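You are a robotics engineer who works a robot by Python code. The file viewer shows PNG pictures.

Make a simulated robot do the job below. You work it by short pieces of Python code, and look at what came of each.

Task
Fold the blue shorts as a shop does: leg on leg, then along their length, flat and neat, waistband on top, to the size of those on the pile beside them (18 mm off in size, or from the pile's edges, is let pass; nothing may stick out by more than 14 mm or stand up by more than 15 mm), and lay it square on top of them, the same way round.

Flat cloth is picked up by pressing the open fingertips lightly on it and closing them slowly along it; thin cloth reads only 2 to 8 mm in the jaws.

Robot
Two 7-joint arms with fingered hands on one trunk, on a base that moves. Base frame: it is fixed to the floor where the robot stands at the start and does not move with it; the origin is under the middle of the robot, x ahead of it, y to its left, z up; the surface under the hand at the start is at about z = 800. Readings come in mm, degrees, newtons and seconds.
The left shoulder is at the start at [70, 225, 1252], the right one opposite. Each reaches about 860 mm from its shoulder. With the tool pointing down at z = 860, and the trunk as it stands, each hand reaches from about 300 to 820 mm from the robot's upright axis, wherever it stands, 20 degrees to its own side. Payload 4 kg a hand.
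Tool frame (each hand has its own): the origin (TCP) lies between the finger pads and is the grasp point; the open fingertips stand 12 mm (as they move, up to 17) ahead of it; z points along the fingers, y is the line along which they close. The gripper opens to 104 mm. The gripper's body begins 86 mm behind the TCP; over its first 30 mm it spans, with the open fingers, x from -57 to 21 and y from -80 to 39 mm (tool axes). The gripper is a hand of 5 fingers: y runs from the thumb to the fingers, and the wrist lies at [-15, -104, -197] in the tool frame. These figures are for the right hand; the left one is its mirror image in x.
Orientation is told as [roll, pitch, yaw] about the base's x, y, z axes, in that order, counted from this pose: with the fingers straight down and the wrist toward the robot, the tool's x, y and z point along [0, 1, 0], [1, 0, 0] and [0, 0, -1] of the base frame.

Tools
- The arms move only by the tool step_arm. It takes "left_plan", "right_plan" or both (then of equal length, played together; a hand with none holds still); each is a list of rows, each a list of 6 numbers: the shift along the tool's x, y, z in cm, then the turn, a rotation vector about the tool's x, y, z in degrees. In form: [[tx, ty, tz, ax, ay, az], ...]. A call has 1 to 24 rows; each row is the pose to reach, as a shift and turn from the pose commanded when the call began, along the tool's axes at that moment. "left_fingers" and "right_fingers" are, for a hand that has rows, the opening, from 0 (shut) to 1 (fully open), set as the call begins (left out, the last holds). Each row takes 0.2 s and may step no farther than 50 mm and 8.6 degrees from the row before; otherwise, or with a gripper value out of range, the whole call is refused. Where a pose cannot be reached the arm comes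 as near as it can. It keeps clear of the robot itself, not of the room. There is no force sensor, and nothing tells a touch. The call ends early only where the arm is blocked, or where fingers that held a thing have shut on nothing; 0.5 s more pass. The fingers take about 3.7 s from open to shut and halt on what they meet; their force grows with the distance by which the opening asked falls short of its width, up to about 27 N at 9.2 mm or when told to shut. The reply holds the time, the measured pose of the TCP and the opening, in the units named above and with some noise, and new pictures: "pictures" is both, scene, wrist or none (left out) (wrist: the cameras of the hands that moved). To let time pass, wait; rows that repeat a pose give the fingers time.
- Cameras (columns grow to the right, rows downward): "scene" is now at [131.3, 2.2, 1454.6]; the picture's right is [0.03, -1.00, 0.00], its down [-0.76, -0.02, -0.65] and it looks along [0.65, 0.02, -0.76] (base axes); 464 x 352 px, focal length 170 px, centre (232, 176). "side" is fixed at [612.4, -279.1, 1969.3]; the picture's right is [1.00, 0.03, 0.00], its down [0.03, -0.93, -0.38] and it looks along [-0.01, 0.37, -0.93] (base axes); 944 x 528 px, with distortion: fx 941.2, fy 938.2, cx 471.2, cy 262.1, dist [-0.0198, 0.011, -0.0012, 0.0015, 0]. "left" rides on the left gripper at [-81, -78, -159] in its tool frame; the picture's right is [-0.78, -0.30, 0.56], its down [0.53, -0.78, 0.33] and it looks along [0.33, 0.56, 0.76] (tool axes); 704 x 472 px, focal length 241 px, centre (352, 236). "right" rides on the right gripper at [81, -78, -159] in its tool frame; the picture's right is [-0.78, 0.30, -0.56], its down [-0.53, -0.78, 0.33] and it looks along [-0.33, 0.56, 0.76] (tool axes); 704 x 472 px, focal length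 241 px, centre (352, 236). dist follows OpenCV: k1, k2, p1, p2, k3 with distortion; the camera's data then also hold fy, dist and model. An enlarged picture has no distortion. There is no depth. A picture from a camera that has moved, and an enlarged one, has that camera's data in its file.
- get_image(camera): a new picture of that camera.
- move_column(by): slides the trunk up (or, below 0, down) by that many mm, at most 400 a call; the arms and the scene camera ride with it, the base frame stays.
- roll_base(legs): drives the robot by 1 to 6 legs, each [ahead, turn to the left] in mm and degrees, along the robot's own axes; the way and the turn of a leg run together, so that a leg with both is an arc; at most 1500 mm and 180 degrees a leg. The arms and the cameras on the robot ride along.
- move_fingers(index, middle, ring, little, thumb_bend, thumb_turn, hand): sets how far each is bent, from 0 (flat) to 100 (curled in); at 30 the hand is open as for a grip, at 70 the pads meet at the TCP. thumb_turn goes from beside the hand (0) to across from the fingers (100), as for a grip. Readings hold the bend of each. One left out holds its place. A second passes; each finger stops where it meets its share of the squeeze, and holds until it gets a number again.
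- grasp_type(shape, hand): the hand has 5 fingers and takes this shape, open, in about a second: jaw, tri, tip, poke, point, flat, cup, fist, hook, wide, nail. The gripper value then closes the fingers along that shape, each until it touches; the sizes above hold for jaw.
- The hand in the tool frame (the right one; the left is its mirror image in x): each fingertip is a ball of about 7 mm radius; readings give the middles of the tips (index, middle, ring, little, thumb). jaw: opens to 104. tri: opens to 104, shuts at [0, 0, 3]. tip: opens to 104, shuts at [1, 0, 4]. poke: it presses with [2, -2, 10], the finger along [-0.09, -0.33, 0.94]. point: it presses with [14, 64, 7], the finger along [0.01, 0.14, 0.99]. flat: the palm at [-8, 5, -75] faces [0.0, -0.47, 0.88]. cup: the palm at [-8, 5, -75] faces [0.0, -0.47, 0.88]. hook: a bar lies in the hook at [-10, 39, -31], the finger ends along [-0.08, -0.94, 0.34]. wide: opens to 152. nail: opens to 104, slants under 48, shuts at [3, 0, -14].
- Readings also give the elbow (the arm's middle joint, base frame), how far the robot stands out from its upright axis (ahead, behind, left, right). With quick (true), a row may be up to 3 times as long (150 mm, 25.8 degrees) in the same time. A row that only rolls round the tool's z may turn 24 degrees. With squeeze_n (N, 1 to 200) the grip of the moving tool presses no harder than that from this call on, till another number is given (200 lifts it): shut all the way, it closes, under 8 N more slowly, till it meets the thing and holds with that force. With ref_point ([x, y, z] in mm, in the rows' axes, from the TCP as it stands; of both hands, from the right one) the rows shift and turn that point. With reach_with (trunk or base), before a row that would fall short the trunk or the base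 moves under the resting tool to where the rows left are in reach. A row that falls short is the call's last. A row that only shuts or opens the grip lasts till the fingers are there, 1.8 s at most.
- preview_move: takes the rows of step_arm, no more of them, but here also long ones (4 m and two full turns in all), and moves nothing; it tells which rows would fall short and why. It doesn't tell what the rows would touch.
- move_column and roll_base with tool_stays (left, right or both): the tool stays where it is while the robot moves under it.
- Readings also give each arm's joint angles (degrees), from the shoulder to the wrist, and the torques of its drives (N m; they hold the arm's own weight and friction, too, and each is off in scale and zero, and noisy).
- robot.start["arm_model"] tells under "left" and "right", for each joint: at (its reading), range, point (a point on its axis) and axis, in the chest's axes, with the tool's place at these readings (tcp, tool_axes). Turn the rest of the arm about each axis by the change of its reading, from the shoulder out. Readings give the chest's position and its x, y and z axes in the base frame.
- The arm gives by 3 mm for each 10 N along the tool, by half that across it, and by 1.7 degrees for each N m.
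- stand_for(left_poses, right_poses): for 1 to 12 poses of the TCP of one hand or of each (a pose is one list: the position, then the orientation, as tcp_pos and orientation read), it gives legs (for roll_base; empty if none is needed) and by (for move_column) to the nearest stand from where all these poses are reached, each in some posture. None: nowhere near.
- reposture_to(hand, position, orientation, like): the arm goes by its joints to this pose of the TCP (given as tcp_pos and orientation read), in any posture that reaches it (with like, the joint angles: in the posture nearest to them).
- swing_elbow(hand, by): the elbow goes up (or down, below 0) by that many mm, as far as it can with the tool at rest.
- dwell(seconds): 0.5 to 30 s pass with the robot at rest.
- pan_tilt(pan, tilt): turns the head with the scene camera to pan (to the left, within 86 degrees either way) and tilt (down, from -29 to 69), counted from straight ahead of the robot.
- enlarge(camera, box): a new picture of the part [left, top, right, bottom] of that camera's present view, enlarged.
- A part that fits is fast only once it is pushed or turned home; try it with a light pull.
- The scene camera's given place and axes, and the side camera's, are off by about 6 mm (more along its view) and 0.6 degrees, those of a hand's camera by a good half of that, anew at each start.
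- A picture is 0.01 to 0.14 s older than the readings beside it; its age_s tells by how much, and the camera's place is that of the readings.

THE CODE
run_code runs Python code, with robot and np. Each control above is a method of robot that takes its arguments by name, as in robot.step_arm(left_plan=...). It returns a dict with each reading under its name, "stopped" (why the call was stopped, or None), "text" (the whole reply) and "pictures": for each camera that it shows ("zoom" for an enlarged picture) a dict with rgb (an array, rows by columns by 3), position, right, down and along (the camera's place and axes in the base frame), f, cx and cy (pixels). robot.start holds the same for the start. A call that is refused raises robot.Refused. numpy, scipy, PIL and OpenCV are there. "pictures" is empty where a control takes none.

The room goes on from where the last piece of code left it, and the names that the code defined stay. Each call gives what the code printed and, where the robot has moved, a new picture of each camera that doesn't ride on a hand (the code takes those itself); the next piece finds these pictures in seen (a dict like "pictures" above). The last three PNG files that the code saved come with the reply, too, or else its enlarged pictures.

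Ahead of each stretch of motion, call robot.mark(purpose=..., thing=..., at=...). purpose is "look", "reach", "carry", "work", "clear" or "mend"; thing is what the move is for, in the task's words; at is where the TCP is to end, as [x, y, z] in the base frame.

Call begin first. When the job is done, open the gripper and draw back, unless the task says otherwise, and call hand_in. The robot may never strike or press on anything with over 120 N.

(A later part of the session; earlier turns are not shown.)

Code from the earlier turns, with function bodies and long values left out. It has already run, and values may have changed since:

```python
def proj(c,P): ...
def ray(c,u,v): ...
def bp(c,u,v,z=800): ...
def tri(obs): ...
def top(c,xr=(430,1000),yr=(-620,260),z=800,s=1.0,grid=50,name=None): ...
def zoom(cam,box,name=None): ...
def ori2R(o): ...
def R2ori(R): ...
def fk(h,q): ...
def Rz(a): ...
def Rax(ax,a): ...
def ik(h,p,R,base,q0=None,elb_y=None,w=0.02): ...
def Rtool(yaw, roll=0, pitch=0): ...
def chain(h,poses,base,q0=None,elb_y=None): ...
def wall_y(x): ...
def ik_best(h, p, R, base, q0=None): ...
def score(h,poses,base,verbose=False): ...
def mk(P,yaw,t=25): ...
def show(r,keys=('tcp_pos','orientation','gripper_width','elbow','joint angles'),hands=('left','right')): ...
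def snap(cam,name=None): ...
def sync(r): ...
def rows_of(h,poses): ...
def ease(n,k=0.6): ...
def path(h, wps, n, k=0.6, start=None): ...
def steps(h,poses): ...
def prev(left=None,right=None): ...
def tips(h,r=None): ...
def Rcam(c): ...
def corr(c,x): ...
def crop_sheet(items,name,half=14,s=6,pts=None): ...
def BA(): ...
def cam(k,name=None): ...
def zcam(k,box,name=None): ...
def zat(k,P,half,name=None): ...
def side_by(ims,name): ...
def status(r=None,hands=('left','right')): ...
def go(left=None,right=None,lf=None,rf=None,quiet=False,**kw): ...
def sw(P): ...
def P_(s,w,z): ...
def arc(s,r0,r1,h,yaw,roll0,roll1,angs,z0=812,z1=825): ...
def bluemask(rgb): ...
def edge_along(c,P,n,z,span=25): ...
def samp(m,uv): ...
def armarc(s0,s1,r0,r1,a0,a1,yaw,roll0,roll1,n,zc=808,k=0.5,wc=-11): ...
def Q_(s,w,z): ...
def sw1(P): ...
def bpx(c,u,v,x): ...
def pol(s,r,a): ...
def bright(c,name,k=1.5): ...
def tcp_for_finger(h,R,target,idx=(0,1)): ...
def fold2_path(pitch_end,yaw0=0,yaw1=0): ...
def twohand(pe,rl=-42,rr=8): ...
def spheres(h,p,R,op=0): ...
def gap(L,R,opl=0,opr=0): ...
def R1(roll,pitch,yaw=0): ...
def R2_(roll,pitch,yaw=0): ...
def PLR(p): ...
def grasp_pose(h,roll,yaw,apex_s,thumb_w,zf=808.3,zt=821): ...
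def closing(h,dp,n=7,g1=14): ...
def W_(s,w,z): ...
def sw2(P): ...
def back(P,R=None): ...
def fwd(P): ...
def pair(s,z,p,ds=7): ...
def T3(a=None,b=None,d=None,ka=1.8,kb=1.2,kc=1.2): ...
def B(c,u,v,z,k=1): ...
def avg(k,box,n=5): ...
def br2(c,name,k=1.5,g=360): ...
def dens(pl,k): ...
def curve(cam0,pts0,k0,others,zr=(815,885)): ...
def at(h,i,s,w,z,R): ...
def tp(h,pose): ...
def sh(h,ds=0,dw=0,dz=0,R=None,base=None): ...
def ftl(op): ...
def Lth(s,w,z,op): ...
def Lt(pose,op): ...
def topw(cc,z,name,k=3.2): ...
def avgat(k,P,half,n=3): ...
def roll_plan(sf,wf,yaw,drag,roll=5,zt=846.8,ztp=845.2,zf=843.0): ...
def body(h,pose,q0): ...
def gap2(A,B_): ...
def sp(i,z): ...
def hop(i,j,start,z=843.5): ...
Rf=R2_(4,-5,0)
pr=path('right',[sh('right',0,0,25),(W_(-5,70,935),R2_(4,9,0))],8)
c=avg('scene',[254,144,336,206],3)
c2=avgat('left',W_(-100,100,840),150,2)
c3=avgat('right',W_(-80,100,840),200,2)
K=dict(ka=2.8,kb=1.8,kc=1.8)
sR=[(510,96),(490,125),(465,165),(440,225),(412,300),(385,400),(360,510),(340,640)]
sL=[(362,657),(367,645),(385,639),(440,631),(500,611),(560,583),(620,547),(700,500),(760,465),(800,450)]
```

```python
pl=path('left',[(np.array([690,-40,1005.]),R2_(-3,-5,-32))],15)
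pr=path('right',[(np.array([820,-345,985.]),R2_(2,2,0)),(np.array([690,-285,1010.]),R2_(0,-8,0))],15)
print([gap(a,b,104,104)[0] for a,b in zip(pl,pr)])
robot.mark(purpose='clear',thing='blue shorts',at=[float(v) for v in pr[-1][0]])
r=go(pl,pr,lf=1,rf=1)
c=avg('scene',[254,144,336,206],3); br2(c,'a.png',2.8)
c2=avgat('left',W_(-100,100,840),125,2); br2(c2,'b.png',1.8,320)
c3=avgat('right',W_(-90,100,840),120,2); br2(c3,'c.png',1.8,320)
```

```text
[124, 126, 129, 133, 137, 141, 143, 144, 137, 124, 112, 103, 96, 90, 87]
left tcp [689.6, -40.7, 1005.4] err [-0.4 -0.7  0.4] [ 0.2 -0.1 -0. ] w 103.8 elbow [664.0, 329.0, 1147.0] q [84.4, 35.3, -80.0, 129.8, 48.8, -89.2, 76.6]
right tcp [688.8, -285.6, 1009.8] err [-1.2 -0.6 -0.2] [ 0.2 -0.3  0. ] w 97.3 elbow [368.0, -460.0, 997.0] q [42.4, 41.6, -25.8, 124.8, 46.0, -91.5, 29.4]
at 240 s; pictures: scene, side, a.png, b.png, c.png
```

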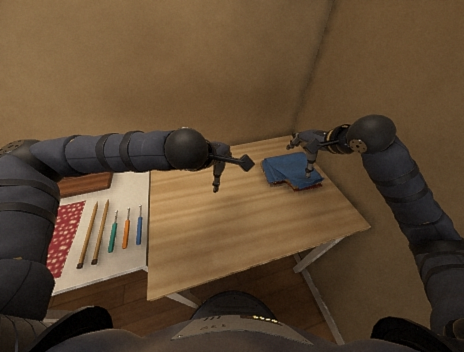

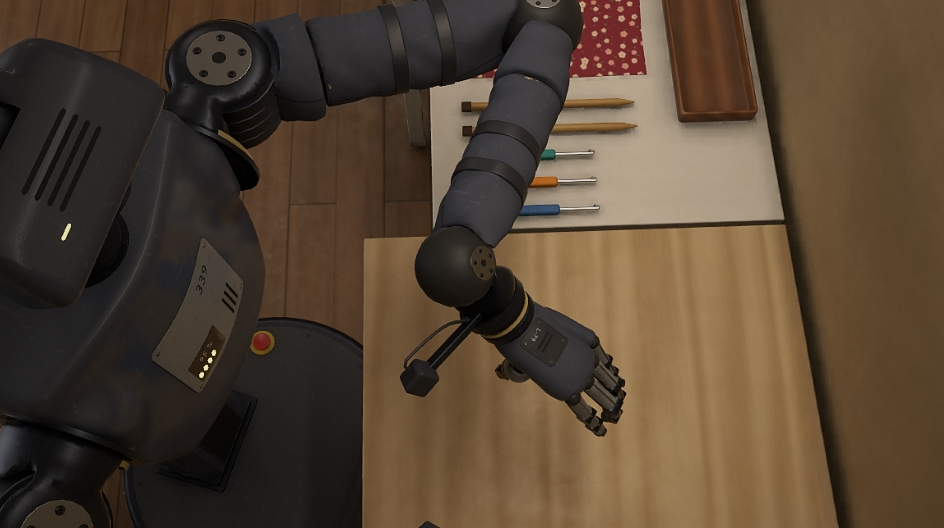

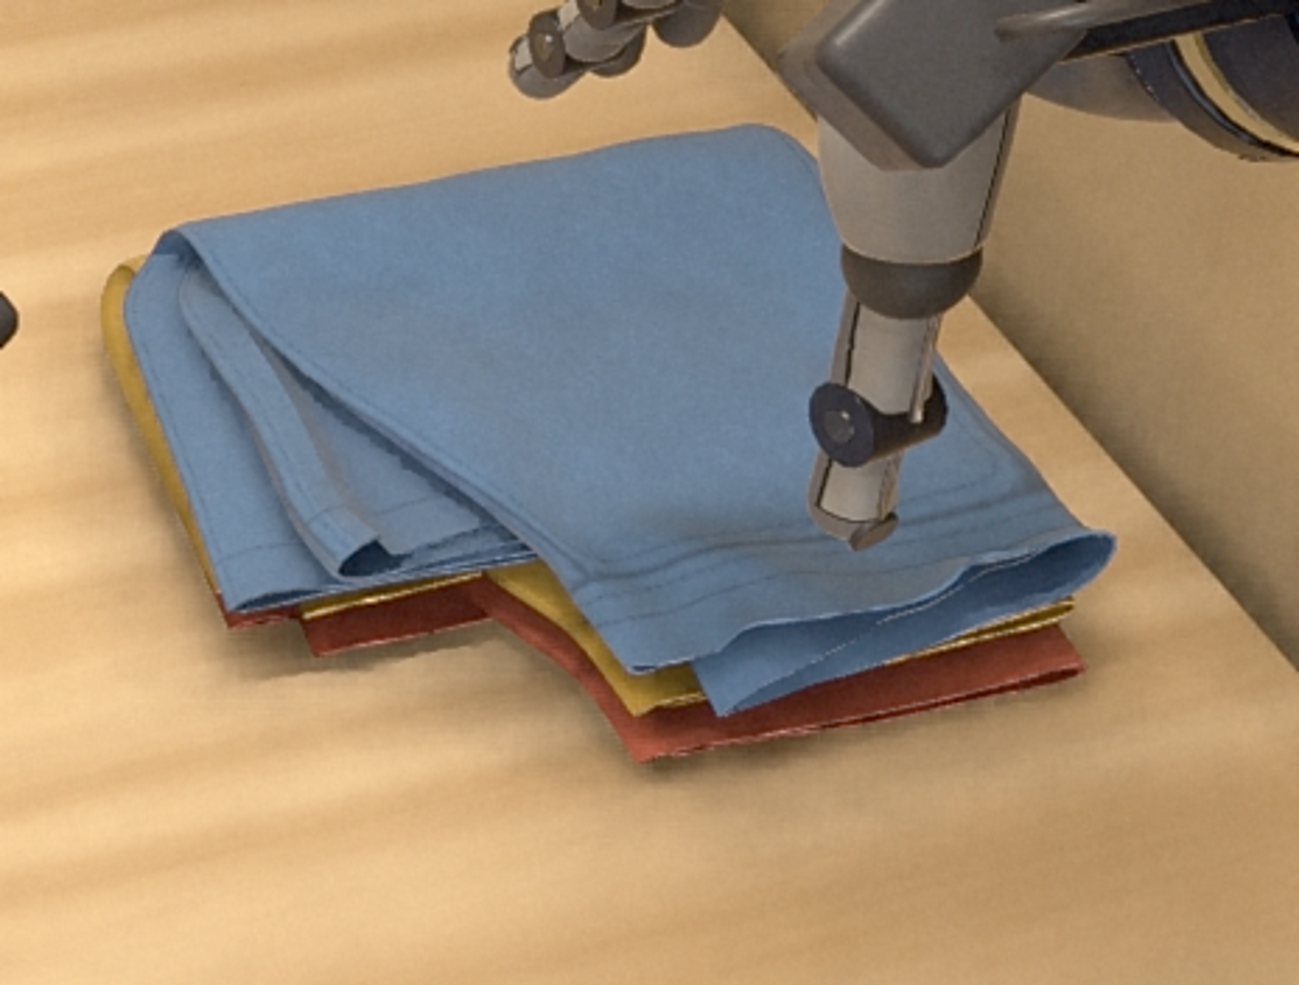

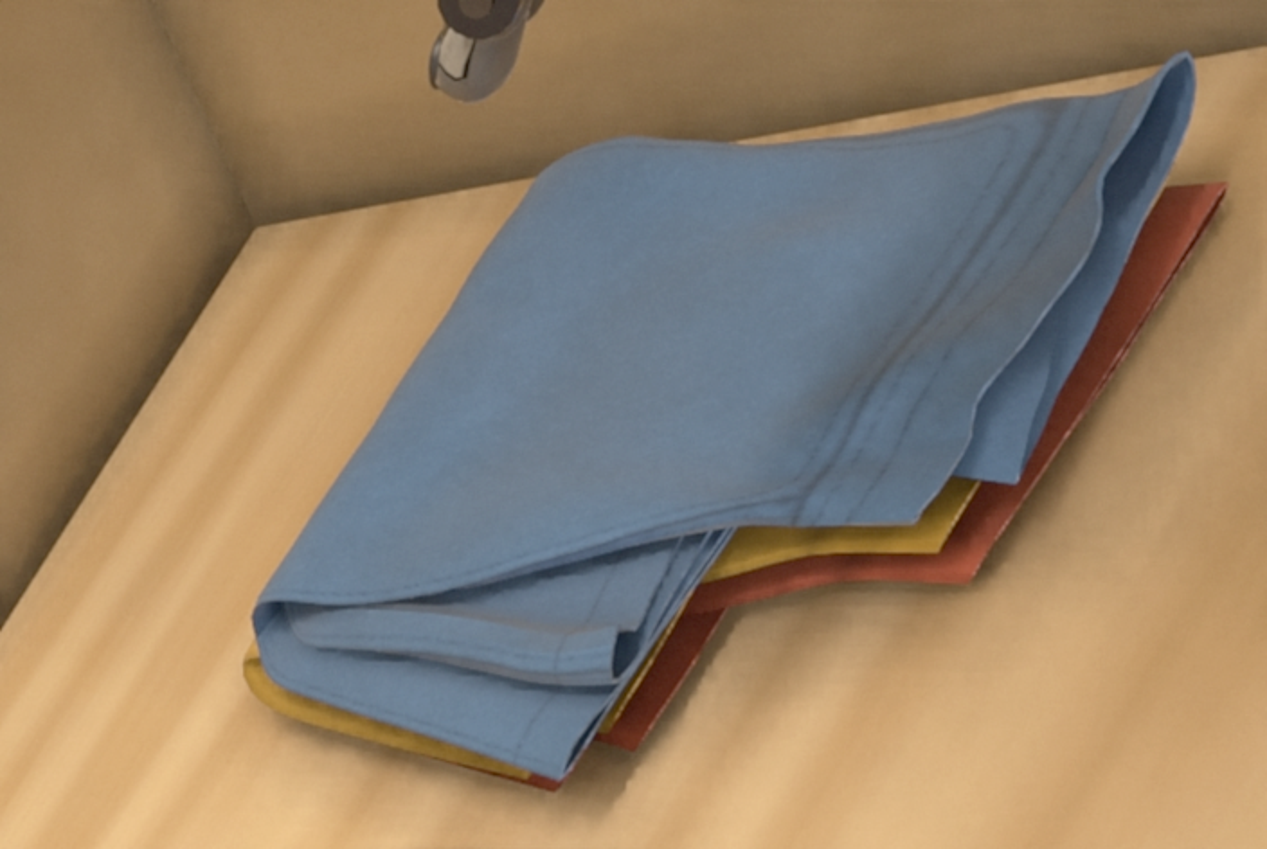

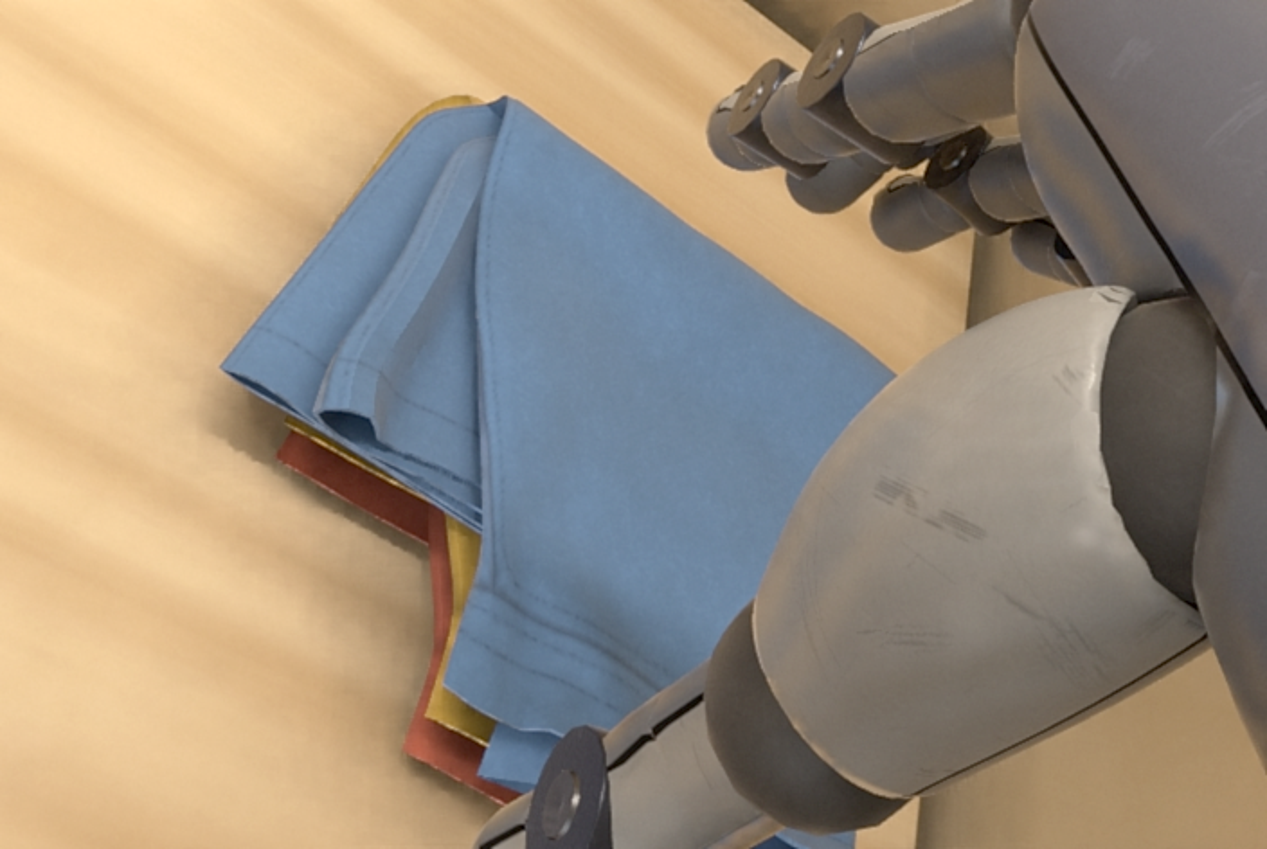

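Request:
hand_in()

```text
Handed in.
```

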